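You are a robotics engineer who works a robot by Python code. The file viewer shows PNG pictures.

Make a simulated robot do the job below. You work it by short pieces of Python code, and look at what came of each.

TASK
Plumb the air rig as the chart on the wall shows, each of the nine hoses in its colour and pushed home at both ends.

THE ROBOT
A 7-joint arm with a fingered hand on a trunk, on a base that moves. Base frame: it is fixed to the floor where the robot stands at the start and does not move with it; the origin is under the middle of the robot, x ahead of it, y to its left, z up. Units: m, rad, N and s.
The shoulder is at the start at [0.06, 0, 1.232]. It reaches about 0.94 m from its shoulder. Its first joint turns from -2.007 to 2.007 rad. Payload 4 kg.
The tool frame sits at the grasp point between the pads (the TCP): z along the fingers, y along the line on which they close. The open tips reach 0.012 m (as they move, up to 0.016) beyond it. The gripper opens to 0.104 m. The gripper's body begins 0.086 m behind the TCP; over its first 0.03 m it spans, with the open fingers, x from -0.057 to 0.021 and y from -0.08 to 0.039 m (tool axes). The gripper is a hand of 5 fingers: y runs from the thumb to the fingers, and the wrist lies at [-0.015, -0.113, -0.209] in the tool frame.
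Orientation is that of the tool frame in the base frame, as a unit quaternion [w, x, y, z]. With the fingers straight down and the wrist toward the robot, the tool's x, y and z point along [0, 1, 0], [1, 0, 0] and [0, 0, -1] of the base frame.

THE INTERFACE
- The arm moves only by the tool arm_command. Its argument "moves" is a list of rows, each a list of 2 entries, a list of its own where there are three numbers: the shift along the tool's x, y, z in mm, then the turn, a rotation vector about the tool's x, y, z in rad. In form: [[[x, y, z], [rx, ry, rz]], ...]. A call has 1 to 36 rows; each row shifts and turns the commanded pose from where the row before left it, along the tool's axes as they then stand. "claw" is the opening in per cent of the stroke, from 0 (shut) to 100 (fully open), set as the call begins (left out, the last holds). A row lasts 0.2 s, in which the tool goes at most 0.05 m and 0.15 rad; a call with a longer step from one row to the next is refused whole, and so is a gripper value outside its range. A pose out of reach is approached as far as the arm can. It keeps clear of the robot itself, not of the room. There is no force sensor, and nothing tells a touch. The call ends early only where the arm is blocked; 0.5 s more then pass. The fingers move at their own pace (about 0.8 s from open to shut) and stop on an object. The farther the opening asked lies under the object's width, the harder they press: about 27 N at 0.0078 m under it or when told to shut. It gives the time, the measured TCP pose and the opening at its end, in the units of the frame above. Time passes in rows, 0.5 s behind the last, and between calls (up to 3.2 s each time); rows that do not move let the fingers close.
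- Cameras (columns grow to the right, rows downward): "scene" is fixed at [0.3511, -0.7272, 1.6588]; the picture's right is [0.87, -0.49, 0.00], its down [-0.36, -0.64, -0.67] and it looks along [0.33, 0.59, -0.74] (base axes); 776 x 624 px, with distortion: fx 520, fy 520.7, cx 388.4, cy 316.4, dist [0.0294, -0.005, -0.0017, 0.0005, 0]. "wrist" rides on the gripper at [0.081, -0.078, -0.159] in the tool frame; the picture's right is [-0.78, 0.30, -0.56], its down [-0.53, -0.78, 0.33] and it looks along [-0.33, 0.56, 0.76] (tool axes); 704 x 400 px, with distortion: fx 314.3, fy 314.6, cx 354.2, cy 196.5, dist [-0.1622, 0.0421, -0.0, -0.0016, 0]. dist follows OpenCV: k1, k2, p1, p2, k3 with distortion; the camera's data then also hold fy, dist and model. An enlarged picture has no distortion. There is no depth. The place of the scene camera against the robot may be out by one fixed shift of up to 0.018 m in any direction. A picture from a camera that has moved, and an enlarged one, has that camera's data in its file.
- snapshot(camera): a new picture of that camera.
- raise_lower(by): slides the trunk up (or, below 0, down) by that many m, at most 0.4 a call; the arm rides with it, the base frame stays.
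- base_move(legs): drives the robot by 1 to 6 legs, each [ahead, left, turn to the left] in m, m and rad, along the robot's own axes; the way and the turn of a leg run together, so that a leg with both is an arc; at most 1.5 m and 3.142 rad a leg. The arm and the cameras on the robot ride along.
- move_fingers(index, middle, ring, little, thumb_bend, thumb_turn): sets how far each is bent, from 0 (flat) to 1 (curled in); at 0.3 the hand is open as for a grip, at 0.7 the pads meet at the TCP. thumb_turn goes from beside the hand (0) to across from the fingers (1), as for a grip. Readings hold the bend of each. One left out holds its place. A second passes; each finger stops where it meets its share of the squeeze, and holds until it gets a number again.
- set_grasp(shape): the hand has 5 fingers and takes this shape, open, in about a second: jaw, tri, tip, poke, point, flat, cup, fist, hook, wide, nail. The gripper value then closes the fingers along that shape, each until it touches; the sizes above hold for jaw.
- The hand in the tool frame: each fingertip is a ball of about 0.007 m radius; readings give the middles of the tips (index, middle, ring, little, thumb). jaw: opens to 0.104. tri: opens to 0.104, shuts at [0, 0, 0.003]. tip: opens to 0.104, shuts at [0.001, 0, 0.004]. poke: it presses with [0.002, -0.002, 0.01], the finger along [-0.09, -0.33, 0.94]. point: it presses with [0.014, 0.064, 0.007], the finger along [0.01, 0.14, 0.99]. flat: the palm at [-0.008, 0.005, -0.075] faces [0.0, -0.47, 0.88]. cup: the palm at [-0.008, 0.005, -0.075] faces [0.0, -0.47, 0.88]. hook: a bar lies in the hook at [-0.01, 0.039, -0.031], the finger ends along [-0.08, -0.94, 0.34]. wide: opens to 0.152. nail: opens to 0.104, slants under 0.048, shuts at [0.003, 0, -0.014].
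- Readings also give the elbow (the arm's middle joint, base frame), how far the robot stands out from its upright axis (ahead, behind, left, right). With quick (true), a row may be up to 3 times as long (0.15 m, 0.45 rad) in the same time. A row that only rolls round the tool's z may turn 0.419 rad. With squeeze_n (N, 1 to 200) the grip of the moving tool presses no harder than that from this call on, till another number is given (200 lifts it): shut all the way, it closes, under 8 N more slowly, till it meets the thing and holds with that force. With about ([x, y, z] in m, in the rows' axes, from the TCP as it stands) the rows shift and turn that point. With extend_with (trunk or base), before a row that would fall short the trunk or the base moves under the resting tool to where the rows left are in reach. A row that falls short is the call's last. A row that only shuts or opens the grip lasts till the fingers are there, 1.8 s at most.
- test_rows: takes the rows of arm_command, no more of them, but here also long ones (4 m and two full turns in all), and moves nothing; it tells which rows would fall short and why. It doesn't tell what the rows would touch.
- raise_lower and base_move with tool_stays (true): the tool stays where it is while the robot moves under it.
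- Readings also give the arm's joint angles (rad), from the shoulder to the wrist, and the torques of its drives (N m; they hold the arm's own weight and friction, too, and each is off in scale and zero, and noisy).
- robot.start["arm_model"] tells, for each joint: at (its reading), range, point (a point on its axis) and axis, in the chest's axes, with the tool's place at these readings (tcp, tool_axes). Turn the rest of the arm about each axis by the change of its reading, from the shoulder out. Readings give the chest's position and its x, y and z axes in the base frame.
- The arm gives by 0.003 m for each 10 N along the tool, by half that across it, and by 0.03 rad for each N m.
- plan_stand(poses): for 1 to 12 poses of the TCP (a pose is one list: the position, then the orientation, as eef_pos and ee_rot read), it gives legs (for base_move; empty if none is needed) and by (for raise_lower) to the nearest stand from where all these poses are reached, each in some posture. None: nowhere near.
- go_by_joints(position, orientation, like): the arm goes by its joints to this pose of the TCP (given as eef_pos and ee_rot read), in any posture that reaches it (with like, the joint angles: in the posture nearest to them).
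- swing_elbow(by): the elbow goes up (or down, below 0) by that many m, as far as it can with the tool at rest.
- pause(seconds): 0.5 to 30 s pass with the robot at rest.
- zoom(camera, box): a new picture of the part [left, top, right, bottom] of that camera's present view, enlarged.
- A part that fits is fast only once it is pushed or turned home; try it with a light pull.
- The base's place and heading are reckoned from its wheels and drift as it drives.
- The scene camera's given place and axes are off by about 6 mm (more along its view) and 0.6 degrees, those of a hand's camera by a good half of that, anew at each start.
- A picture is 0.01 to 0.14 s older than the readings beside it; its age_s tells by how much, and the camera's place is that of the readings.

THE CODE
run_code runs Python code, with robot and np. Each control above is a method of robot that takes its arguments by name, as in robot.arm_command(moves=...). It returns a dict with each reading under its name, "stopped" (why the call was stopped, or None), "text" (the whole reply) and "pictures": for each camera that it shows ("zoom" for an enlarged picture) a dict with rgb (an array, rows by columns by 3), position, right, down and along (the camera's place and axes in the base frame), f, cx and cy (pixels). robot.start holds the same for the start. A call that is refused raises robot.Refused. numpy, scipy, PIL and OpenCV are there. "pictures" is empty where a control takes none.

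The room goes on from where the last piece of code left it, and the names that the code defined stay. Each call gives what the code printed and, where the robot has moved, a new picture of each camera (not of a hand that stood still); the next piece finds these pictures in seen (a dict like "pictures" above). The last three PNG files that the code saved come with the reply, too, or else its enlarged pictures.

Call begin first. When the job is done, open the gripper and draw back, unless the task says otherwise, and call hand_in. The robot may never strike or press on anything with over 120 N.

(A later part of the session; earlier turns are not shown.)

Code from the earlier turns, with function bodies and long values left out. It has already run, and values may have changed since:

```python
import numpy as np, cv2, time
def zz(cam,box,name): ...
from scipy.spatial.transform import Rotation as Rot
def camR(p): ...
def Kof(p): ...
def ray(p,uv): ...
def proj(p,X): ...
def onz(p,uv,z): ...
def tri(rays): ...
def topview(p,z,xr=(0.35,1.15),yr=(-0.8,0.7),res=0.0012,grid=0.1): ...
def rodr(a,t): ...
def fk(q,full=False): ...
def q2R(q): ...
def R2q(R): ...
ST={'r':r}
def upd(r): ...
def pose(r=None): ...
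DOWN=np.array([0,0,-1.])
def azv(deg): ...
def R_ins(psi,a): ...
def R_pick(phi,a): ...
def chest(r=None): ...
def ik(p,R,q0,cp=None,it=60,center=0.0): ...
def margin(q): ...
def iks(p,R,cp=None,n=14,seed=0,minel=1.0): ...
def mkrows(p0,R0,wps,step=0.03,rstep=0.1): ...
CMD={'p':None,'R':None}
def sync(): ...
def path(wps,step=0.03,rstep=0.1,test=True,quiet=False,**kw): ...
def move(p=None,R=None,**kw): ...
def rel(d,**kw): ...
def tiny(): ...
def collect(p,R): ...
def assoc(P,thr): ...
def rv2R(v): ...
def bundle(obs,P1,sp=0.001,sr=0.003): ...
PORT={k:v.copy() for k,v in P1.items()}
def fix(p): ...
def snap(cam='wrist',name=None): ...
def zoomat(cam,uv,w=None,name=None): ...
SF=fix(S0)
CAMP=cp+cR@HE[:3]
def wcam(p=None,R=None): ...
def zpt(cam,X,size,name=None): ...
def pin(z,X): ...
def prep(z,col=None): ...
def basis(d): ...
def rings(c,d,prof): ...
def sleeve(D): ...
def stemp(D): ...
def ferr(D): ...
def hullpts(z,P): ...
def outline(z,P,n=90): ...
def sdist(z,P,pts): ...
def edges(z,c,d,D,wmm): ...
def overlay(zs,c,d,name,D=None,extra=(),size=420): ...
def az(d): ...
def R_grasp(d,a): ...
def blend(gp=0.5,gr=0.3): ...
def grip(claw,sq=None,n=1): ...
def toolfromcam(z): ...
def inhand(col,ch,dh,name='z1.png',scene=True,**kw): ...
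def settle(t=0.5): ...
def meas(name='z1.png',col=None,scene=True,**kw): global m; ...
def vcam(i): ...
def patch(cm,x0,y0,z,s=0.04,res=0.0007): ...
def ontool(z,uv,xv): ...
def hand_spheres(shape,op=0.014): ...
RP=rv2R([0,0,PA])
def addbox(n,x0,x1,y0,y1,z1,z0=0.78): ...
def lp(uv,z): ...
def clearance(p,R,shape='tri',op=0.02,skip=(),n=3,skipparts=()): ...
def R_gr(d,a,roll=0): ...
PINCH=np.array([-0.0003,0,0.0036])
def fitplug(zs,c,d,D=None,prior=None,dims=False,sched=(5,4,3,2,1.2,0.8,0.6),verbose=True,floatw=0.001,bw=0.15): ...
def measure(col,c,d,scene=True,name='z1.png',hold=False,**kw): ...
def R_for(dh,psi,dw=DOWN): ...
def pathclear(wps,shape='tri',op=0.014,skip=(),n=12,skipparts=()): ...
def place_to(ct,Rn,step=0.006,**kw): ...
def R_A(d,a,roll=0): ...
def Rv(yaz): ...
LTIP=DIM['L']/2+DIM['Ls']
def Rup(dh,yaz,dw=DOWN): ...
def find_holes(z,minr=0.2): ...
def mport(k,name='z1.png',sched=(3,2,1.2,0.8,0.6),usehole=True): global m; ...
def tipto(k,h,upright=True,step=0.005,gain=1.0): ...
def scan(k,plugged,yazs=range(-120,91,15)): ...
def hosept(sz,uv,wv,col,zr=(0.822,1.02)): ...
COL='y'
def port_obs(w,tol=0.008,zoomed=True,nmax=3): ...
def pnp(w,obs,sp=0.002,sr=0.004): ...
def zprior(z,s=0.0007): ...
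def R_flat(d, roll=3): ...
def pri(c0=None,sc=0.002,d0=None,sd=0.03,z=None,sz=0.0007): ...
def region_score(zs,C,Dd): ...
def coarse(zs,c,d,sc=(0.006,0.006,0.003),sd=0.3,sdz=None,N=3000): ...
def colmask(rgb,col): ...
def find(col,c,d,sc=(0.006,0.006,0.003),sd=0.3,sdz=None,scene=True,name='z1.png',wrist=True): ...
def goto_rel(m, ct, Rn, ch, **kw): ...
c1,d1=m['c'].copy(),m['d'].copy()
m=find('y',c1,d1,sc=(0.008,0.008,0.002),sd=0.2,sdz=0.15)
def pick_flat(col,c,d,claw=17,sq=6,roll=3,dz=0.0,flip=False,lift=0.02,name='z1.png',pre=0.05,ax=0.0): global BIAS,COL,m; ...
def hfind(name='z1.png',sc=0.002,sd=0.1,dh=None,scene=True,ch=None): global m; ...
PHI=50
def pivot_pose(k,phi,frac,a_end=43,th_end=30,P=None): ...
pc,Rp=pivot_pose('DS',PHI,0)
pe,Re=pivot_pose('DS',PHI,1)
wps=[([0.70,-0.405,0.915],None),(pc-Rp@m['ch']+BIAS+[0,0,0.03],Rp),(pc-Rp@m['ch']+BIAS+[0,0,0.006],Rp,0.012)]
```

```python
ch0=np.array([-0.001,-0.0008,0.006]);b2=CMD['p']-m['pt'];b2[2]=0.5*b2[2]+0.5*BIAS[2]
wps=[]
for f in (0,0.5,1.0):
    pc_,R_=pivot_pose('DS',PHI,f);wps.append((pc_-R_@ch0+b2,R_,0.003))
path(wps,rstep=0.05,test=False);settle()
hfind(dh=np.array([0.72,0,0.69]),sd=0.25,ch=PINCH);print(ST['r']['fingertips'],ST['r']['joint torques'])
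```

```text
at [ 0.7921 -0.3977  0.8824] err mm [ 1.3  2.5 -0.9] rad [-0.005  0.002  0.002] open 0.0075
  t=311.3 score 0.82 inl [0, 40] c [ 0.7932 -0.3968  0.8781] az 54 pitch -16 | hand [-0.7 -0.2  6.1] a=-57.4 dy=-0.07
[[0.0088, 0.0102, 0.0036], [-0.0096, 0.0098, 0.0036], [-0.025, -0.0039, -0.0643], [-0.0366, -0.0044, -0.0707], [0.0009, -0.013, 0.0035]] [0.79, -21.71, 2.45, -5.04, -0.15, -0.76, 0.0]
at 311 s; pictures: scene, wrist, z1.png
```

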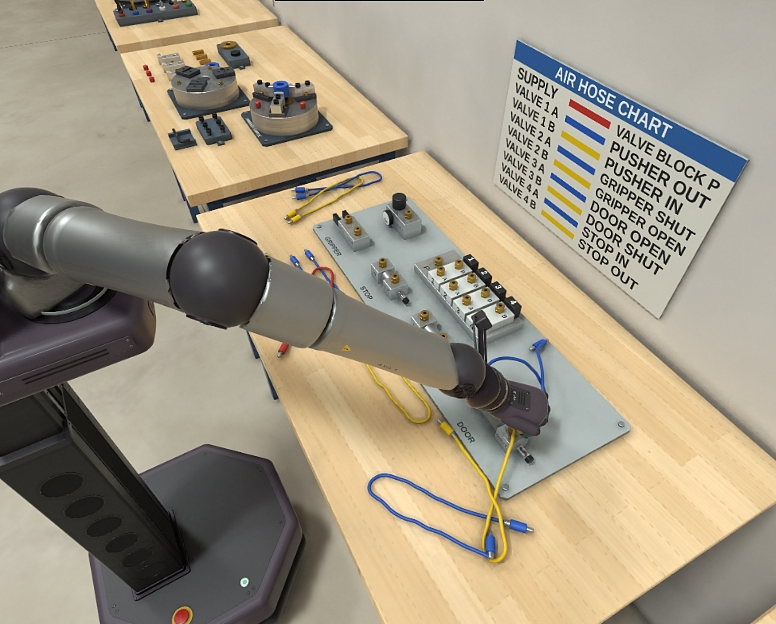

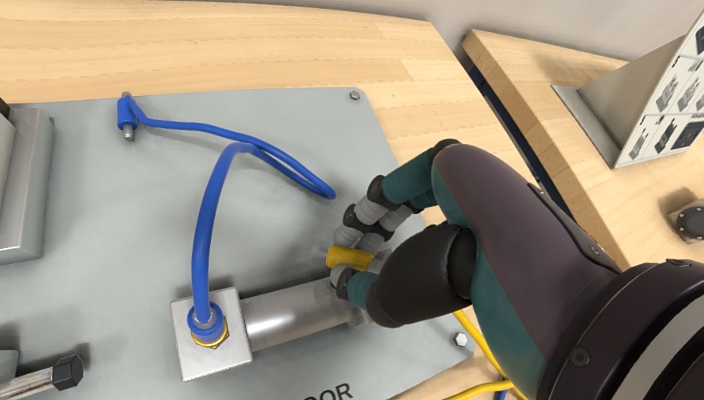

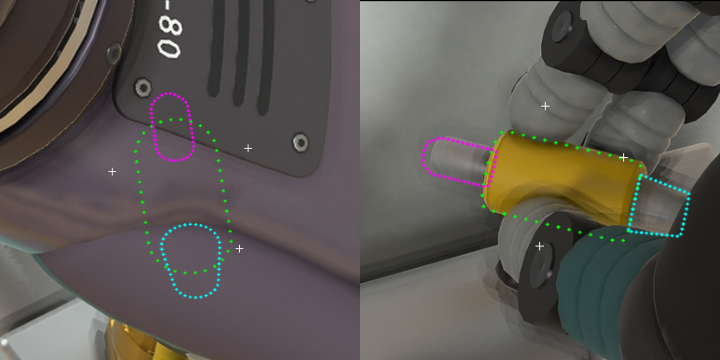

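```python
pc_,R_=pivot_pose('DS',PHI,1.0,a_end=33,th_end=30)
move(pc_-R_@ch0+b2,R_,rstep=0.05,test=False,quiet=True)
rel([0,0,0.03],step=0.01,test=False,squeeze_n=10,quiet=True);settle()
hfind(dh=np.array([0.7,0,0.7]),sd=0.1,ch=np.array([0,0,0.005]))
dhx=m['dh'].copy()
for yaz in (-40,-25,-10,5):
    Ri=Rup(dhx,yaz);pi_=PORT['DS']+[0,0,0.013]-Ri@m['ch']
    print(yaz,clearance(pi_,Ri,'tri',0.02,n=3,skip=('DS','door')),pi_+Ri@CAMP)
```

```text
t=314.3 score 0.81 inl [0, 36] c [ 0.7918 -0.4003  0.909 ] az 51 pitch -19 | hand [-1.5 -0.2  4.2] a=-44.1 dy=-0.01
-40 [(20.3, 'tbase', 'DOhose'), (22.3, 'palm2', 'DOhose'), (26.7, 'ring', 'DOhose')] [ 0.8252 -0.2358  0.9521]
-25 [(17.1, 'tbase', 'DOhose'), (18.8, 'palm2', 'DOhose'), (27.8, 'ring', 'DOhose')] [ 0.7768 -0.2287  0.9521]
-10 [(23.2, 'palm2', 'DOhose'), (24.7, 'tbase', 'DOhose'), (27.2, 'palm', 'DOhose')] [ 0.7281 -0.2344  0.9521]
5 [(27.3, 'palm', 'DOhose'), (28.4, 'itip', 'doorrod'), (28.5, 'imcp', 'DOhose')] [ 0.6826 -0.2525  0.9521]
at 315 s; pictures: scene, wrist, z1.png
```

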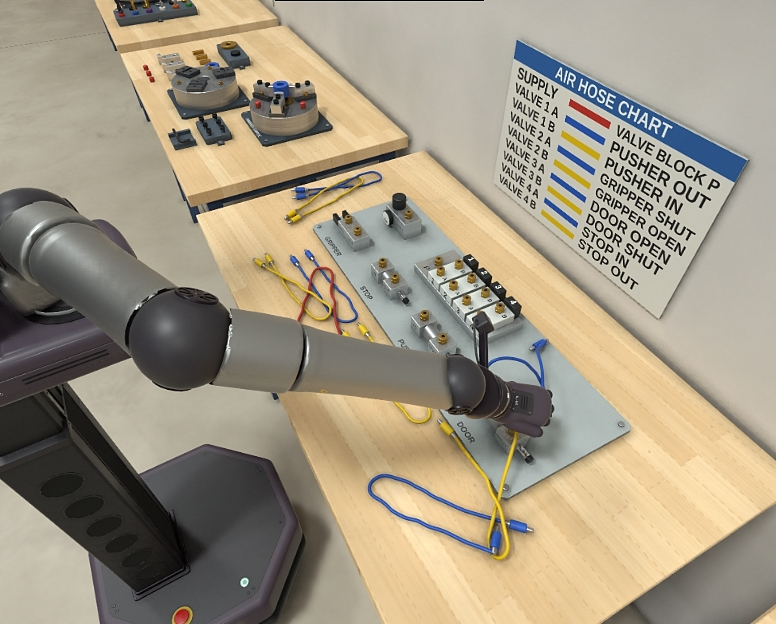

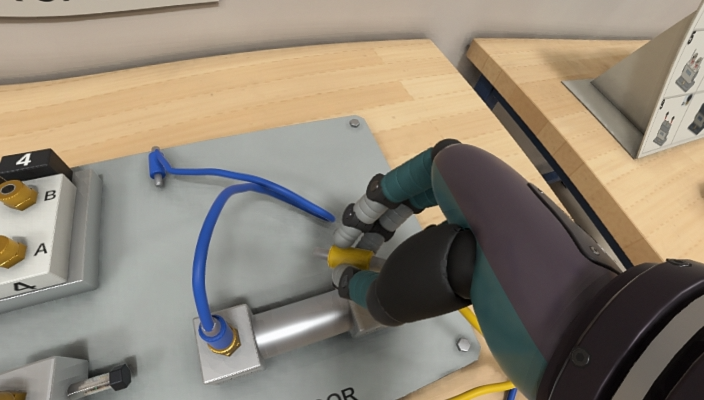

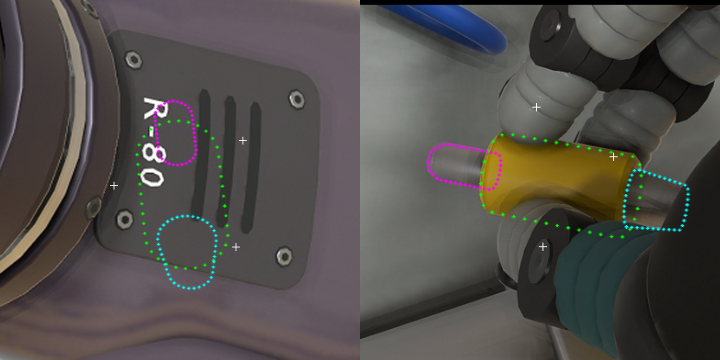

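```python
def above(k,yaz,h=0.02,via=None):
    Ri=Rup(m['dh'],yaz);b=CMD['p']-m['pt'];pi_=PORT[k]+[0,0,LTIP+h]-Ri@m['ch']+np.clip(b,-0.002,0.002)
    wps=(via or [])+[(pi_+[0,0,0.02],Ri),(pi_,Ri,0.01)];print(' clear',pathclear(wps))
    path(wps,step=0.02,rstep=0.12,quiet=True);settle()
above('DS',-5)
hfind(None,sd=0.08)
mport('DS')
```

```text
clear [(22.9, 'mtip', 'DS', 0.08), (31.9, 'itip', 'DS', 1.0)]
  t=323.1 score -0.00 inl [0, 0] c [ 0.7747 -0.4166  0.9274] az -118 pitch -90 | hand [-1.1  1.1  3.9] a=-44.0 dy=-0.01
  t=323.1 inl [0, 0] hole [0.6 0.2 0.3] hand [-1.1  1.1  3.9] a=-44.0 TIP-port [ 1.1 -0.2 20.2] tilt deg [-0.1 -0.2]
at 323 s; pictures: scene, wrist, z1.png
```

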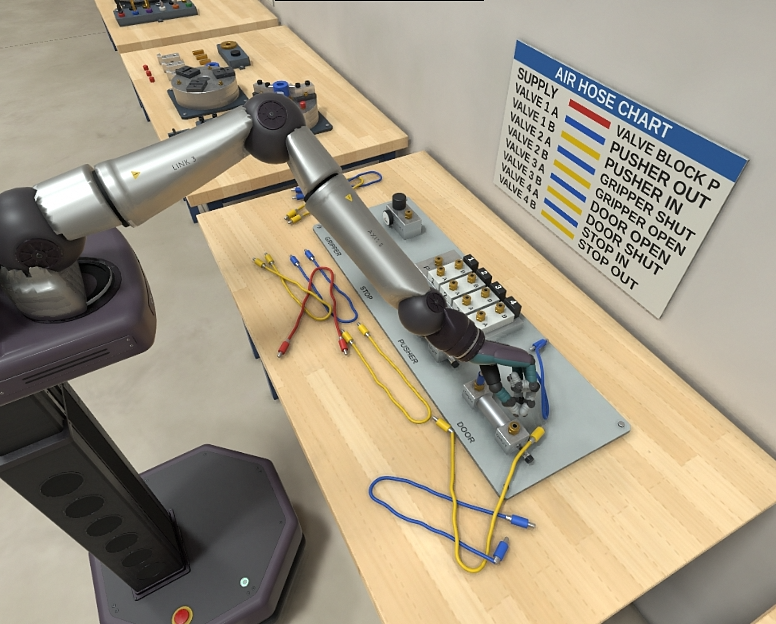

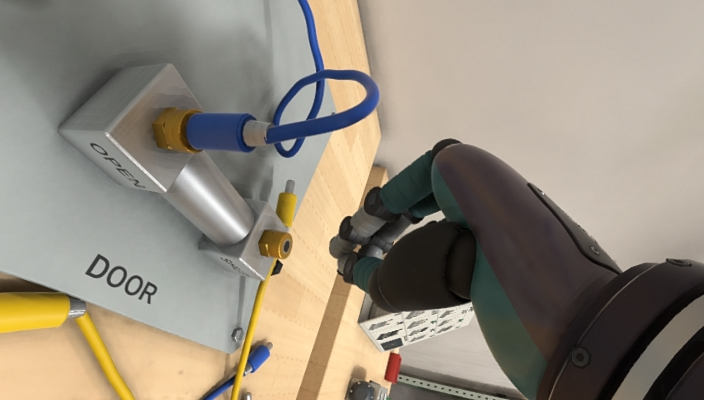

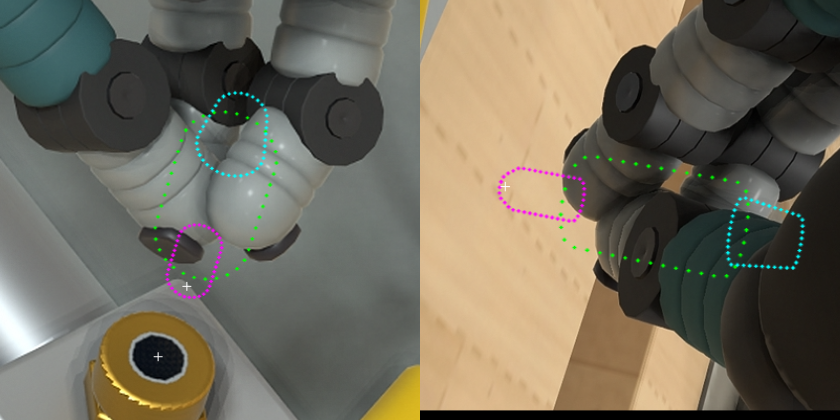

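```python
rel([0,0,0.06],step=0.02,quiet=True,claw=22)
move([0.80,-0.40,0.96],R_A(azv(30),70),rstep=0.14);settle()
w=snap();X=onz(SF,(537,434),0.842);print(X)
m=find('y',X,azv(15),sc=(0.008,0.008,0.006),sd=0.3,sdz=0.2);print(RP.T@m['c'])
zz('scene',[360,400,580,590],'z2.png');
```

```text
at [ 0.7777 -0.4108  0.9884] err mm [ 4.6  1.7 -0.6] rad [-0.004  0.002 -0.001] open 0.0233
at [ 0.803  -0.4004  0.959 ] err mm [ 3.  -0.4 -1. ] rad [ 0.002  0.002 -0.004] open 0.0239
[ 0.8194 -0.4335  0.842 ]
  t=327.4 score 1.88 inl [74, 88] c [ 0.8136 -0.4372  0.8519] az 17 pitch -5 | hand [-46.8  39.3  96.5] a=-65.5 dy=0.22
[ 0.8271 -0.4111  0.8519]
at 327 s; pictures: scene, wrist, z1.png, z2.png
```

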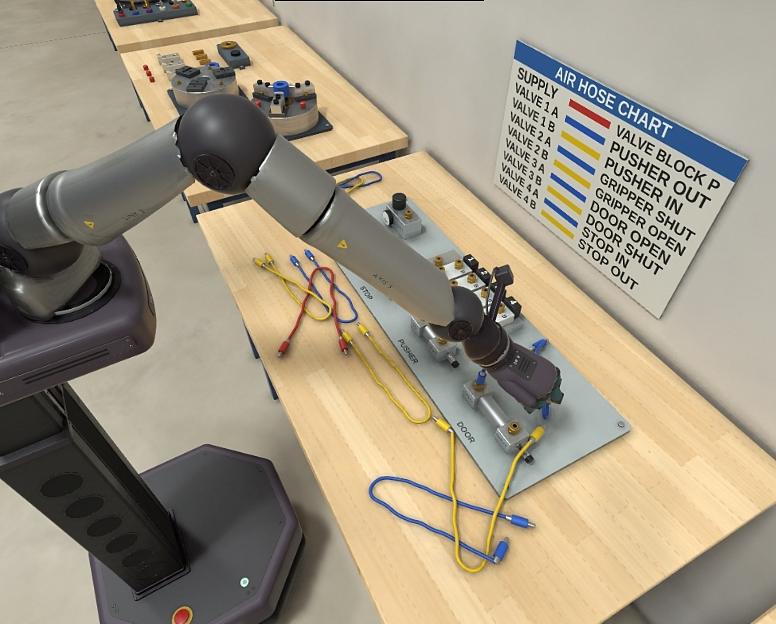

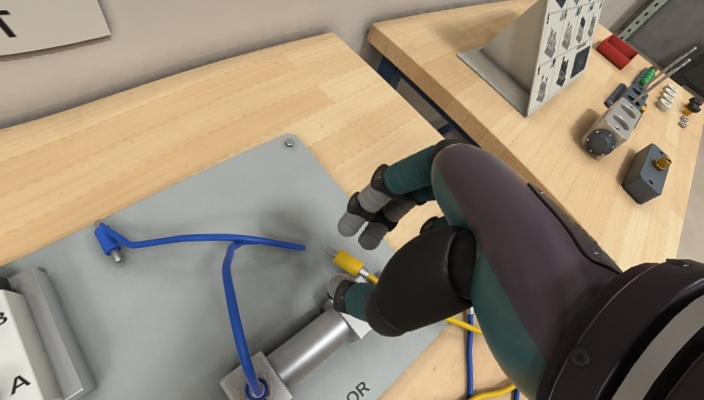

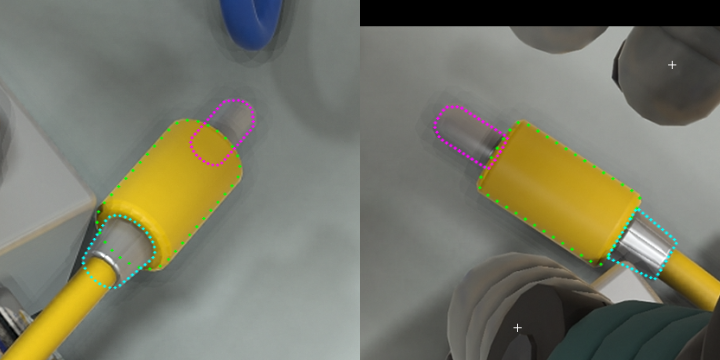

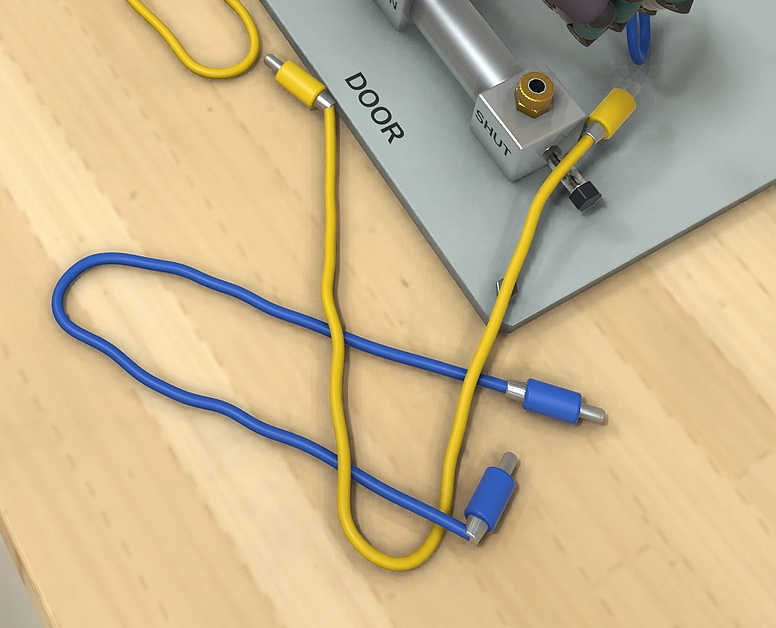

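```python
cB,dB=m['c'].copy(),m['d'].copy()
def tripod_target(a,out=-0.001,ax=0.002):
    a=np.radians(a);return PINCH+ax*np.array([np.sin(a),0,np.cos(a)])+out*np.array([-np.cos(a),0,np.sin(a)])
for a in (42,50):
    for roll in (0,10,20,28):
        for dy in (0,-15):
            Rg=R_A(rv2R([0,0,np.radians(dy)])@dB,a,roll);print(a,roll,dy,clearance(cB-Rg@tripod_target(a),Rg,'tri',0.018,n=4))
```

```text
42 0 0 [(-10.6, 'tdip', 'door'), (-6.7, 'rpip', 'doorrod'), (-5.3, 'tpip', 'DS'), (-3.5, 'tdip', 'DS')]
42 0 -15 [(-7.1, 'tdip', 'door'), (-6.7, 'rpip', 'doorrod'), (-5.0, 'tpip', 'DS'), (-4.5, 'rdip', 'door')]
42 10 0 [(-10.0, 'rpip', 'doorrod'), (-6.7, 'tdip', 'door'), (-2.0, 'rdip', 'doorrod'), (-1.9, 'tdip', 'DS')]
42 10 -15 [(-10.0, 'rpip', 'doorrod'), (-4.9, 'tdip', 'door'), (-3.2, 'rdip', 'door'), (-2.6, 'ldip', 'door')]
42 20 0 [(-10.0, 'rpip', 'doorrod'), (-3.2, 'tdip', 'door'), (-2.4, 'rdip', 'doorrod'), (0.5, 'tdip', 'DS')]
42 20 -15 [(-10.0, 'rpip', 'doorrod'), (-2.3, 'ldip', 'door'), (-2.1, 'rdip', 'doorrod'), (-1.9, 'tdip', 'door')]
42 28 0 [(-10.0, 'rpip', 'doorrod'), (-2.8, 'rdip', 'doorrod'), (-1.0, 'mdip', 'panel'), (-0.8, 'tdip', 'door')]
42 28 -15 [(-9.8, 'rpip', 'doorrod'), (-2.6, 'rdip', 'doorrod'), (-1.9, 'ldip', 'door'), (-1.8, 'mpip', 'doorrod')]
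50 0 0 [(-8.5, 'tdip', 'door'), (-1.4, 'tdip', 'DS'), (-0.5, 'tpip', 'DS'), (-0.4, 'rpip', 'doorrod')]
50 0 -15 [(-4.4, 'tdip', 'door'), (-3.5, 'rdip', 'door'), (-3.2, 'ldip', 'door'), (-0.4, 'rpip', 'doorrod')]
50 10 0 [(-4.7, 'rpip', 'doorrod'), (-4.4, 'tdip', 'door'), (0.3, 'tdip', 'DS'), (0.7, 'lpip', 'doorrod')]
50 10 -15 [(-4.7, 'rpip', 'doorrod'), (-2.1, 'ldip', 'door'), (-1.9, 'tdip', 'door'), (-1.5, 'rdip', 'door')]
50 20 0 [(-9.2, 'rpip', 'doorrod'), (-0.9, 'tdip', 'door'), (-0.5, 'lpip', 'doorrod'), (2.7, 'tdip', 'DS')]
50 20 -15 [(-9.2, 'rpip', 'doorrod'), (-0.6, 'ldip', 'door'), (0.6, 'rdip', 'door'), (0.9, 'tdip', 'door')]
50 28 0 [(-10.0, 'rpip', 'doorrod'), (-0.9, 'lpip', 'doorrod'), (0.6, 'mdip', 'panel'), (1.5, 'tdip', 'door')]
50 28 -15 [(-10.0, 'rpip', 'doorrod'), (0.6, 'mdip', 'panel'), (0.8, 'mpip', 'doorrod'), (0.8, 'ldip', 'door')]
at 327 s; pictures: none, as the robot has not moved
```

```python
for a in (60,70,80):
    for roll in (0,10,20):
        Rg=R_A(dB,a,roll);print(a,roll,clearance(cB-Rg@tripod_target(a,-0.0005,0.0015),Rg,'tri',0.018,n=4))
```

```text
60 0 [(-4.5, 'tdip', 'door'), (2.1, 'tdip', 'DS'), (4.8, 'tpip', 'DS'), (6.7, 'ttip', 'door')]
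60 10 [(-0.7, 'tdip', 'door'), (3.2, 'rpip', 'doorrod'), (3.8, 'tdip', 'DS'), (7.0, 'ttip', 'door')]
60 20 [(-1.6, 'rpip', 'doorrod'), (2.8, 'tdip', 'door'), (4.3, 'lpip', 'doorrod'), (5.3, 'mtip', 'panel')]
70 0 [(-1.1, 'tdip', 'door'), (5.4, 'tdip', 'DS'), (6.8, 'ttip', 'door'), (9.0, 'tpip', 'DS')]
70 10 [(2.5, 'tdip', 'door'), (7.1, 'ttip', 'door'), (7.1, 'tdip', 'DS'), (9.1, 'mtip', 'panel')]
70 20 [(5.9, 'tdip', 'door'), (6.1, 'rpip', 'doorrod'), (6.6, 'mtip', 'panel'), (7.5, 'ttip', 'door')]
80 0 [(2.1, 'tdip', 'door'), (6.9, 'ttip', 'door'), (9.0, 'tdip', 'DS'), (13.3, 'mtip', 'panel')]
80 10 [(5.6, 'tdip', 'door'), (7.2, 'ttip', 'door'), (10.5, 'mtip', 'panel'), (10.6, 'tdip', 'DS')]
80 20 [(7.7, 'ttip', 'door'), (8.0, 'mtip', 'panel'), (8.8, 'tdip', 'door'), (9.4, 'itip', 'panel')]
at 327 s; pictures: none, as the robot has not moved
```

```python
Rg=R_A(dB,70,15);tg=tripod_target(70,-0.0007,0.002);pg=cB-Rg@tg;nv=Rg@np.array([-0.34,0,0.94])
wps=[(pg-nv*0.05,Rg),(pg-nv*0.016,Rg,0.012)];print(pathclear(wps+[(pg,Rg)],op=0.02))
path(wps,claw=20,rstep=0.14,quiet=True);settle()
m=find('y',cB,dB,sc=0.001,sd=0.03,name=None)
rel(m['Rt']@(m['ch']-tg),step=0.006,test=False);settle()
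m=find('y',cB,dB,sc=0.001,sd=0.03,name=None);print(tg*1000)
e=m['Rt']@(m['ch']-tg)
if np.linalg.norm(e)>0.001: rel(e,test=False,quiet=True)
grip(0,sq=7);rel([0.003,0,0.025],step=0.008,test=False,quiet=True);settle()
hfind(ch=tg,sd=0.06);print(ST['r']['fingertips'])
```

```text
[(32.2, 'ttip', 'DS', 1.0), (9.8, 'ttip', 'door', 1.0), (3.8, 'tdip', 'door', 1.0)]
  t=329.7 score 0.59 inl [0, 23] c [ 0.8137 -0.4373  0.8519] az 17 pitch -5 | hand [-5.7 -0.8 16.9] a=-70.2 dy=0.01
at [ 0.8113 -0.4391  0.8539] err mm [ 2.6 -0.2 -2.2] rad [-0.002  0.001  0.002] open 0.0216
  t=331.7 score 0.79 inl [0, 68] c [ 0.8133 -0.4376  0.852 ] az 17 pitch -5 | hand [-2.1  0.7  2.1] a=-70.0 dy=0.01
[1.8188 0.     3.6263]
  t=335.3 score 0.96 inl [0, 57] c [ 0.813  -0.4388  0.8762] az 18 pitch -6 | hand [1.2 2.8 5.1] a=-68.1 dy=-0.00
[[0.0091, 0.0135, 0.0036], [-0.0087, 0.0128, 0.0042], [-0.0256, -0.0057, -0.0638], [-0.0368, -0.0059, -0.0684], [-0.0006, -0.0122, 0.0031]]
at 335 s; pictures: scene, wrist, z1.png
```

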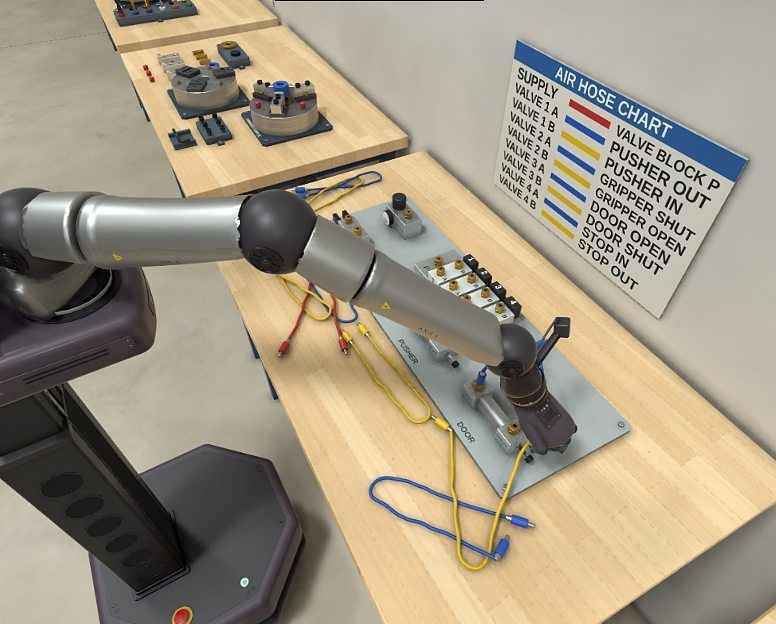

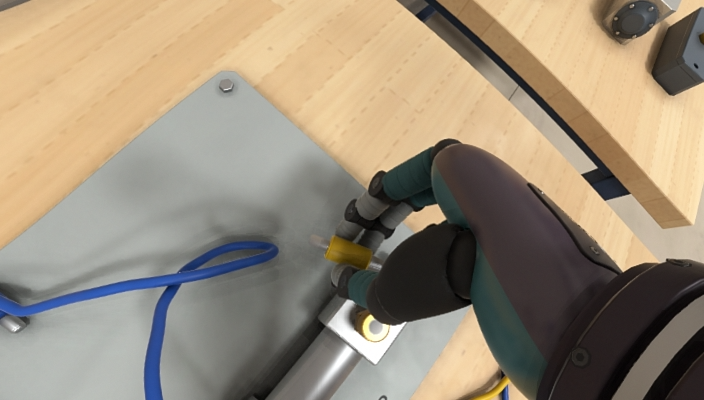

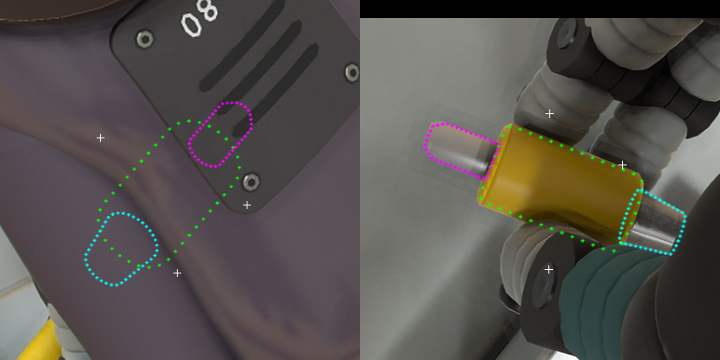

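```python
def seat(ch,dh):
    ft=np.array(ST['r']['fingertips']);mid=((ft[0]+ft[1])/2+ft[4])/2;e=ch-np.array([PINCH[0],mid[1],PINCH[2]]);n=np.cross(dh,[0,1,0]);n/=np.linalg.norm(n)
    if n[2]<0 and abs(n[2])>0.1:n=-n
    return np.round([e@dh*1000,e[1]*1000,e@n*1000],1)
def hfind(name='z1.png',sc=0.002,sd=0.1,dh=None,scene=True,ch=None):
    global m
    pm,Rm=pose();c=pm+Rm@(m['ch'] if ch is None else ch);d=Rm@(m['dh'] if dh is None else dh);d/=np.linalg.norm(d)
    Z=([prep(zpt('scene',c,0.12),COL)] if scene else [])+[prep(zpt('wrist',c,0.11),COL)];zw=Z[-1]
    pt,Rt=toolfromcam(zw);c=c+(pt-pm);c0=c.copy();d0=d.copy()
    c1,d1,s=coarse(Z,c,d,sc,sd)
    ft=np.array(ST['r']['fingertips']);ym=((ft[0]+ft[1])/2+ft[4])[1]/2+0.0015
    def prior(cc,dd):
        p_,_=toolfromcam(zw);return np.r_[(cc-c0)/sc,(dd-d0)/sd*1.5,((cc-p_)@Rt[:,1]-ym)/0.0004,(dd@Rt[:,1])/0.035]
    c,d,q=fitplug(Z,c1,d1,sched=(1.5,1.0,0.8,0.6),bw=0.2,verbose=False,prior=prior)
    pt,Rt=toolfromcam(zw);ch=Rt.T@(c-pt);dh=Rt.T@d
    m=dict(c=c,d=d,q=q,Z=Z,pt=pt,Rt=Rt,ch=ch,dh=dh,seat=seat(ch,dh),a=np.degrees(np.arctan2(dh[0],dh[2])),score=s)
    print('  t=%.1f score %.2f inl %s c %s hand %s a=%.1f dy=%.2f (ax,y,out) %s'%(ST['r']['t'],s,q,np.round(c,4),np.round(ch*1000,1),m['a'],dh[1],m['seat']))
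    if name: overlay(Z,c,d,name,extra=[pt+Rt@ft[i] for i in (0,1,4)],size=360)
    if q[-1]<12: raise RuntimeError('plug not seen in hand')
    return m
hfind(None,scene=False)
ch0=m['ch'].copy();b2=np.clip(CMD['p']-m['pt'],-0.003,0.003)
def piv(k,phi,th,beta,P=None):
    th=np.radians(th);b=np.radians(beta);u=azv(phi);P=PORT[k] if P is None else P
    pin_=P+u*0.0092+u*(0.0175*np.cos(th)+0.0045*np.sin(th))+np.array([0,0,-0.0175*np.sin(th)+0.0045*np.cos(th)])
    return pin_,R_A(u*np.cos(b)-DOWN*np.sin(b),90,0)
pc_,R_=piv('DS',45,10,12)
wps=[(CMD['p']+[0,0,0.03],None),(pc_-R_@ch0+b2+[0,0,0.025],R_),(pc_-R_@ch0+b2+[0,0,0.004],R_,0.01)];print(pathclear(wps,op=0.01))
path(wps,quiet=True);settle();hfind(None)
ch0=m['ch'].copy();b2=np.clip(CMD['p']-m['pt'],-0.003,0.003);print(b2)
wps=[]
for th,beta in ((10,12),(22,18),(30,24)):
    pc_,R_=piv('DS',45,th,beta);wps.append((pc_-R_@ch0+b2,R_,0.003))
path(wps,rstep=0.05,test=False);settle()
hfind(dh=np.array([0.72,0,0.69]),sd=0.15)
```

```text
t=335.3 score 0.98 inl [56] c [ 0.8132 -0.4394  0.8773] hand [1.8 2.1 3.8] a=67.8 dy=-0.00 (ax,y,out) [ 2.1  1.6 -0.6]
[(13.6, 'ttip', 'door', 0.08), (18.3, 'mtip', 'DS', 0.92), (1.1, 'mtip', 'DS', 1.0)]
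  t=338.3 score 0.97 inl [0, 60] c [ 0.7931 -0.3964  0.8865] hand [2.  1.7 4. ] a=68.7 dy=0.03 (ax,y,out) [ 2.3  1.8 -0.5]
[-0.0021 -0.002   0.0014]
at [ 0.7876 -0.4006  0.8812] err mm [ 0.4  0.1 -0.3] rad [-0.004  0.003 -0.004] open 0.0103
  t=341.0 score 0.99 inl [0, 72] c [ 0.7927 -0.3969  0.8809] hand [3.8 2.2 1.9] a=57.7 dy=-0.07 (ax,y,out) [ 2.4  2.1 -3.7]
at 341 s; pictures: scene, wrist, z1.png
```

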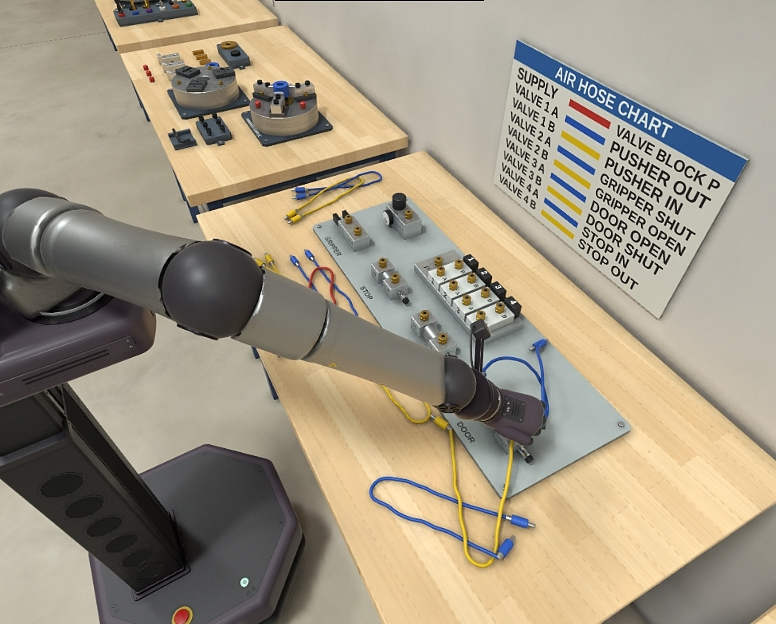

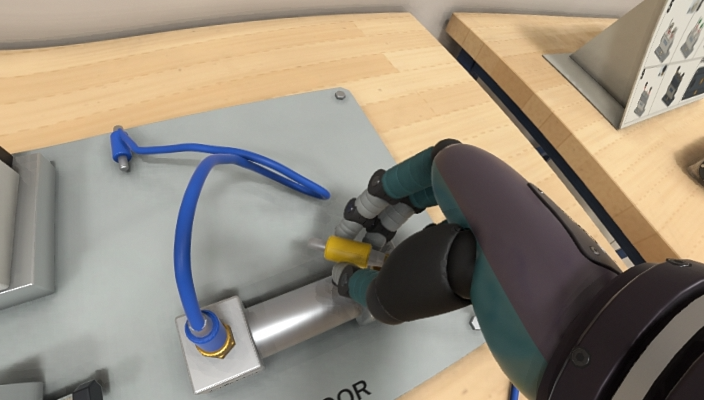

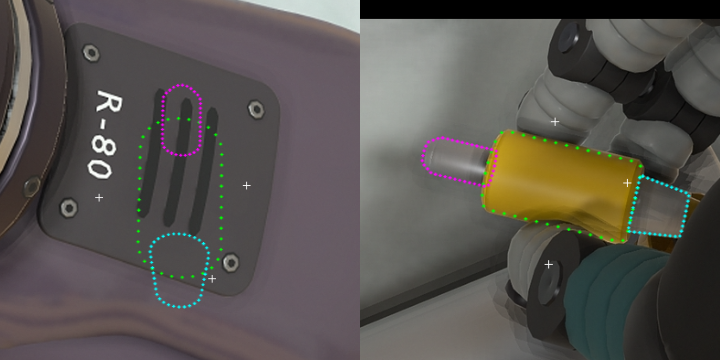

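```python
c1,d1=m['c'].copy(),m['d'].copy();print(np.degrees(np.arcsin(d1[2])),az(d1))
grip(15);settle()
m=find('y',c1-[0,0,0.001],d1,sc=(0.004,0.004,0.002),sd=0.15,sdz=0.15,scene=False);print(m['c']-PORT['DS'],ST['r']['fingertips'])
```

```text
-8.534536705440352 48.729437935135
  t=342.8 score 0.58 inl [13] c [ 0.7947 -0.407   0.881 ] az 50 pitch -8 | hand [0.1 8.8 0.2] a=-58.7 dy=-0.09
[ 0.0206  0.0093 -0.0011] [[0.0089, 0.0144, 0.0041], [-0.0094, 0.012, 0.0032], [-0.025, -0.0046, -0.0649], [-0.0366, -0.006, -0.0697], [-0.0004, -0.0131, 0.0033]]
at 343 s; pictures: scene, wrist, z1.png
```

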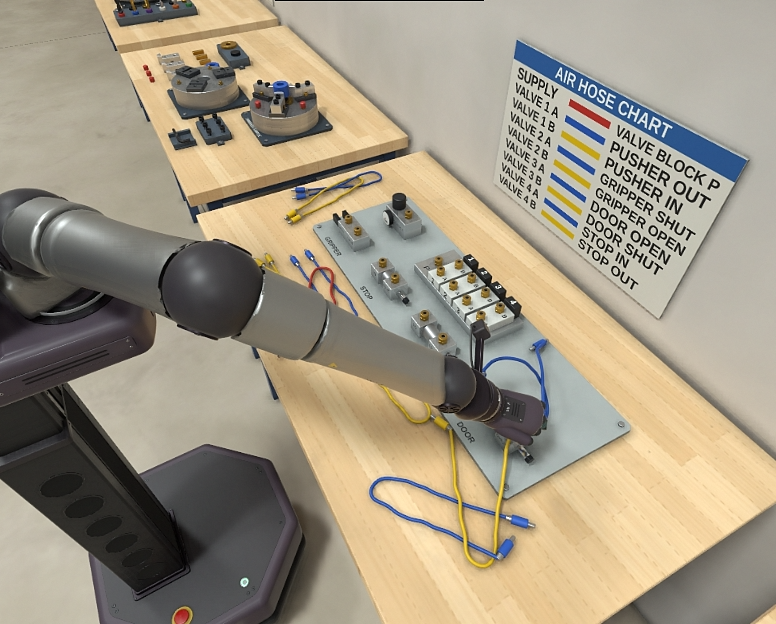

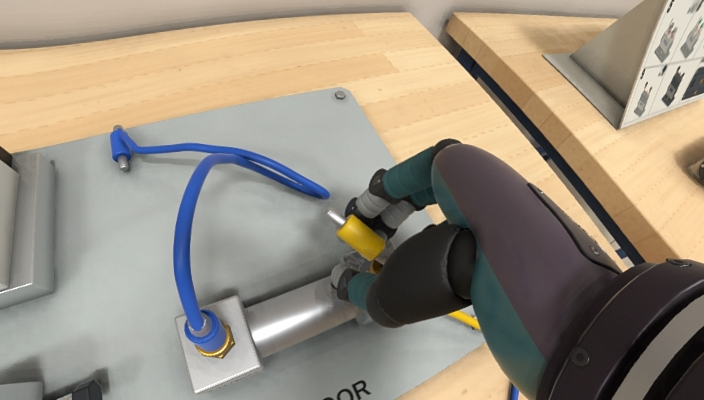

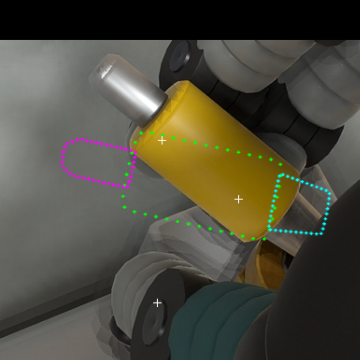

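```python
grip(36);rel(CMD['R'][:,1]*0.004+[0,0,0.003],test=False,quiet=True)
rel([0.004,0.004,0.06],step=0.012,quiet=True)
move([0.80,-0.37,0.97],R_A(azv(40),80),rstep=0.14);settle()
zz('scene',[440,360,600,490],'z1.png');
```

```text
at [ 0.8012 -0.3693  0.9713] err mm [1.2 0.7 1.3] rad [-0.     0.002 -0.001] open 0.0386
at 348 s; pictures: scene, wrist, z1.png
```

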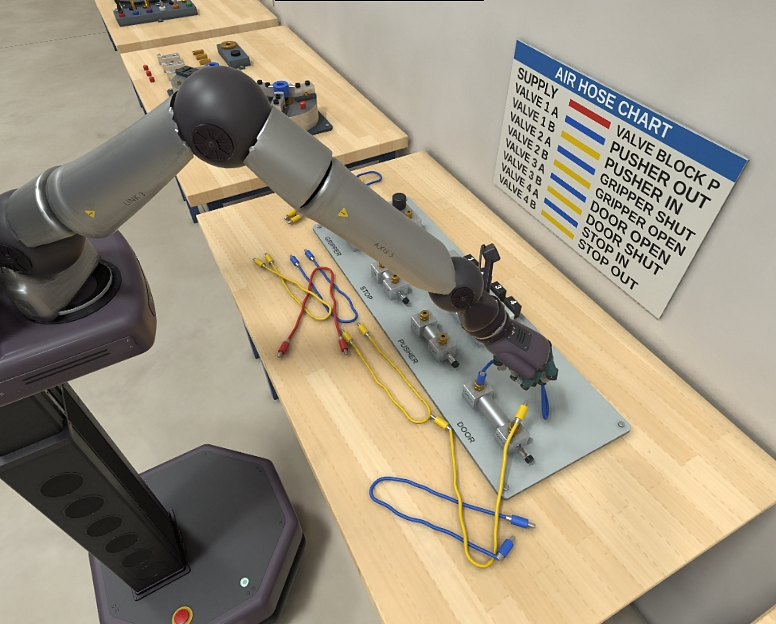

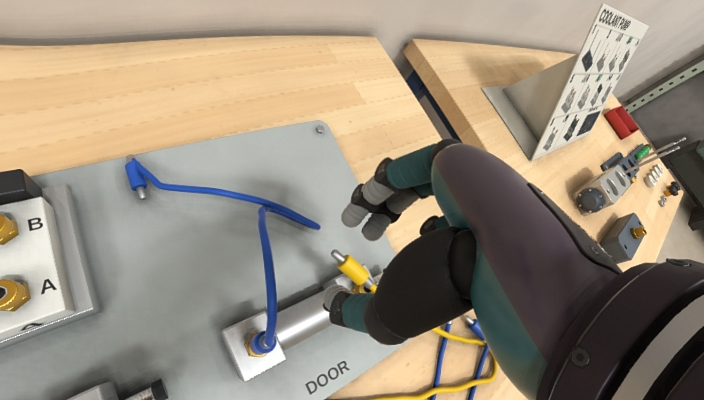

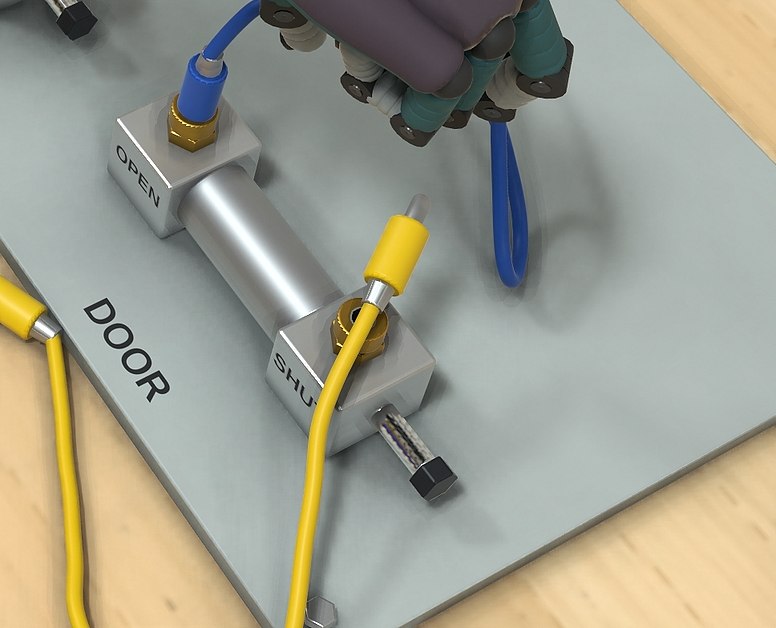

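```python
X=onz(SF,(521,412),0.891)
m=find('y',X,azv(40)+[0,0,0.25],sc=(0.006,0.006,0.005),sd=0.2,sdz=0.2)
cB,dB=m['c'].copy(),m['d'].copy()
for a in (43,48):
    for roll in (-45,-30,-15,0,15,30):
        Rg=R_A(dB,a,roll);pg=cB-Rg@tripod_target(a,0,0.002);print(a,roll,clearance(pg,Rg,'tri',0.02,n=3),np.round(pg+Rg@[-0.015,-0.113,-0.209],2))
```

```text
t=348.0 score 1.82 inl [74, 68] c [ 0.7948 -0.4062  0.8929] az 29 pitch 13 | hand [-40.6  24.2  71. ] a=-93.0 dy=0.18
43 -45 [(-6.2, 'wrist', 'table'), (5.0, 'tdip', 'door'), (5.5, 'ttip', 'door')] [ 0.56 -0.34  0.87]
43 -30 [(8.6, 'ttip', 'DS'), (8.8, 'tdip', 'DS'), (9.2, 'ttip', 'door')] [ 0.56 -0.35  0.91]
43 -15 [(9.7, 'ttip', 'DS'), (10.2, 'mtip', 'DS'), (10.7, 'rdip', 'DS')] [ 0.56 -0.37  0.95]
43 0 [(8.7, 'mtip', 'DS'), (10.9, 'rdip', 'DS'), (11.3, 'ttip', 'DS')] [ 0.57 -0.4   0.99]
43 15 [(7.6, 'mtip', 'DS'), (8.1, 'mdip', 'door'), (8.2, 'mtip', 'door')] [ 0.59 -0.44  1.01]
43 30 [(1.0, 'mdip', 'door'), (4.7, 'mtip', 'door'), (6.1, 'mtip', 'DS')] [ 0.6  -0.48  1.02]
48 -45 [(5.5, 'ttip', 'door'), (6.1, 'wrist', 'table'), (6.2, 'tdip', 'door')] [ 0.57 -0.32  0.88]
48 -30 [(8.7, 'ttip', 'DS'), (9.2, 'ttip', 'door'), (10.2, 'tdip', 'DS')] [ 0.56 -0.34  0.93]
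48 -15 [(9.8, 'ttip', 'DS'), (9.9, 'mtip', 'DS'), (12.8, 'rdip', 'DS')] [ 0.57 -0.36  0.97]
48 0 [(8.4, 'mtip', 'DS'), (11.3, 'ttip', 'DS'), (12.4, 'mtip', 'door')] [ 0.58 -0.4   1.  ]
48 15 [(7.2, 'mtip', 'DS'), (8.4, 'mtip', 'door'), (9.3, 'mdip', 'door')] [ 0.6  -0.44  1.03]
48 30 [(2.1, 'mdip', 'door'), (4.8, 'mtip', 'door'), (5.8, 'mtip', 'DS')] [ 0.62 -0.48  1.04]
at 348 s; pictures: z1.png
```

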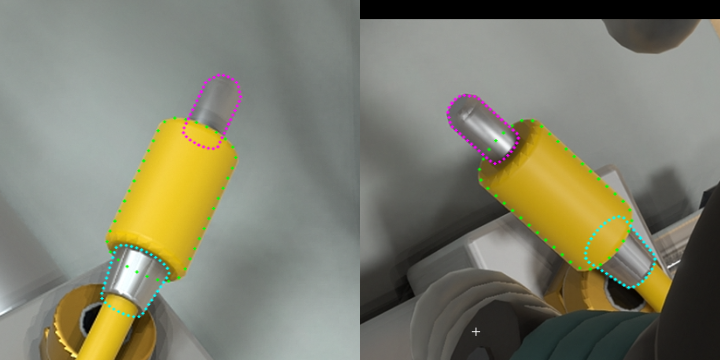

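```python
def locate(col,c,d,name=None,sc=0.0006):
    # known world pose of the plug: refine the wrist camera position against it
    zw=prep(zpt('wrist',c,0.11),col);c=np.array(c)
    c1,d1,s=coarse([zw],c,d,0.002,0.05)
    c1,d1,q=fitplug([zw],c1,d1,sched=(1.5,1.0,0.8,0.6),bw=0.2,verbose=False,prior=pri(c,0.0012,d,0.04))
    pt,Rt=toolfromcam(zw);v=(c-zw['position']);v/=np.linalg.norm(v)
    pt2=pt+(c-c1)-v*((c-c1)@v);pt2=pt2+v*0.5*((pose()[0]-pt2)@v)
    ch=Rt.T@(c-pt2);dh=Rt.T@d1
    print('  t=%.1f locate score %.2f inl %s shift %s hand %s a=%.1f dy=%.2f'%(ST['r']['t'],s,q,np.round((c1-c)*1000,1),np.round(ch*1000,1),np.degrees(np.arctan2(dh[0],dh[2])),dh[1]))
    if name: overlay([zw],c1,d1,name,size=360)
    return dict(c=c,d=d,ch=ch,dh=dh,pt=pt2,Rt=Rt,q=q,shift=c1-c)
def tripod(col,c,d,a=43,roll=0,out=0.0,ax=0.002,sq=10,claw=21,pre=0.05,via=None,lift=(0,0,0.025),name='z1.png',Rg=None):
    global m,COL
    COL=col
    if Rg is None: Rg=R_A(d,a,roll)
    tg=tripod_target(a,out,ax)+[0,0.0008,0];pg=c-Rg@tg;nv=Rg@np.array([-np.cos(np.radians(a)),0,np.sin(np.radians(a))])
    wps=(via or [])+[(pg-nv*pre,Rg),(pg-nv*0.018,Rg,0.012)];print(' clear',pathclear(wps+[(pg,Rg)],op=0.021))
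    path(wps,claw=claw,rstep=0.14,quiet=True);settle()
    m=locate(col,c,d)
    rel(m['Rt']@(m['ch']-tg),step=0.006,test=False,quiet=True);settle()
    for i in range(2):
        m=locate(col,c,d);e=m['Rt']@(m['ch']-tg)
        if np.linalg.norm(m['shift'])>0.004 or m['q'][0]<15: raise RuntimeError('plug moved?')
        if np.linalg.norm(e)<0.0008: break
        rel(e,test=False,quiet=True);settle()
    grip(0,sq=sq)
    if lift is not None: rel(lift,step=0.008,test=False,quiet=True)
    settle();hfind(name,ch=tg,dh=Rg.T@d,sd=0.08)
tripod('y',cB,dB,43,5,out=-0.0003)
```

```text
clear [(44.2, 'mtip', 'DS', 1.0), (15.9, 'mtip', 'DS', 1.0), (8.1, 'mtip', 'DS', 0.92)]
  t=351.0 locate score 0.84 inl [41] shift [-0.1  0.3 -0.2] hand [-13.    0.4  16.4] a=43.2 dy=-0.00
  t=352.7 locate score 0.99 inl [73] shift [ 0.2 -0.1 -0.1] hand [1.7 0.8 4.1] a=42.8 dy=-0.00
  t=353.8 locate score 0.98 inl [73] shift [1.5 0.4 0.9] hand [0.7 0.8 3.5] a=42.7 dy=-0.00
  t=357.9 score 1.82 inl [52, 46] c [ 0.796  -0.4039  0.9163] hand [ 1.5 -0.3  7.8] a=41.1 dy=-0.02 (ax,y,out) [4.4 1.3 1.4]
at 358 s; pictures: scene, wrist, z1.png
```

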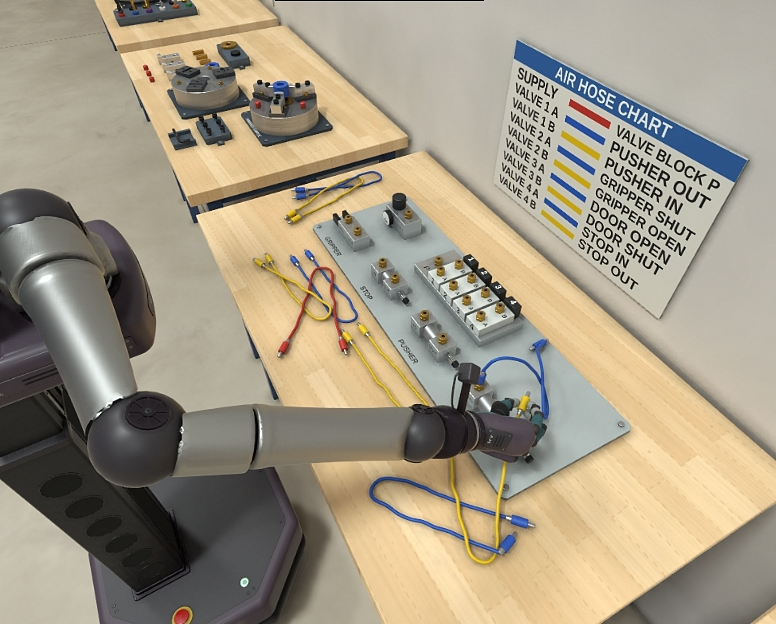

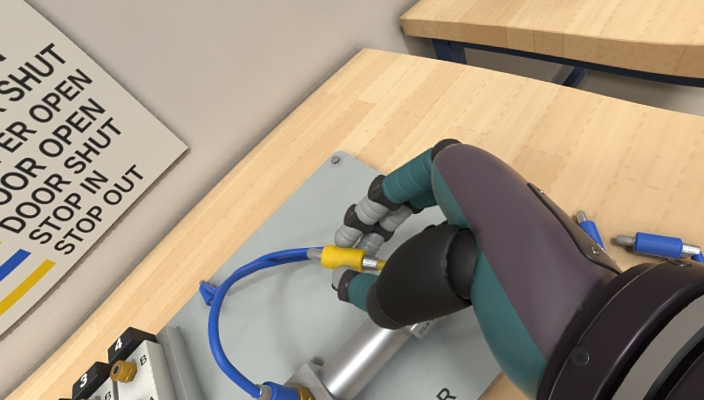

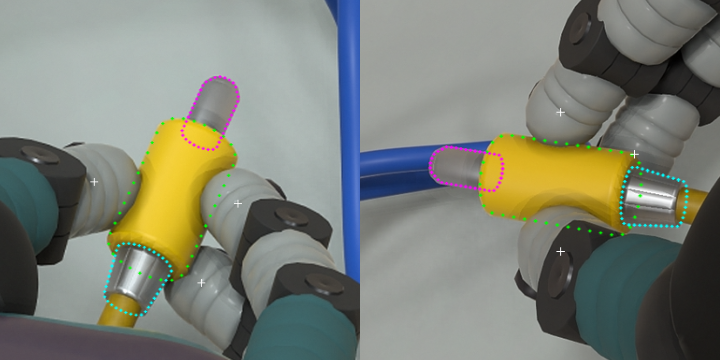

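```python
Ri=Rup(m['dh'],-15);Rh=CMD['R']@rv2R(0.5*Rot.from_matrix(CMD['R'].T@Ri).as_rotvec())
move(PORT['DS']+[0.005,0.005,0.05],Rh,rstep=0.14,quiet=True)
hfind(None,sd=0.06)
if m['seat'][2]<2.5:
    Ri=Rup(m['dh'],-15);move(PORT['DS']+[0,0,LTIP+0.012]-Ri@m['ch']+np.clip(CMD['p']-m['pt'],-0.002,0.002),Ri,rstep=0.14,quiet=True);settle()
    hfind(None,sd=0.06);mport('DS')
```

```text
t=359.9 score 0.91 inl [0, 48] c [ 0.7831 -0.4116  0.9243] hand [ 1.3 -0.1  8.6] a=42.1 dy=0.01 (ax,y,out) [4.8 1.4 2.2]
  t=363.1 score 1.47 inl [10, 45] c [ 0.7745 -0.4143  0.9192] hand [ 1.7 -0.1  9.3] a=44.2 dy=0.05 (ax,y,out) [5.5 1.7 2.5]
  t=363.1 inl [10, 42] hole [ 0.1 -0.   0.1] hand [ 1.4  0.2 10.3] a=-40.5 TIP-port [ 2.8 -0.3 11.4] tilt deg [ 5.3 -3.1]
at 365 s; pictures: scene, wrist, z1.png
```

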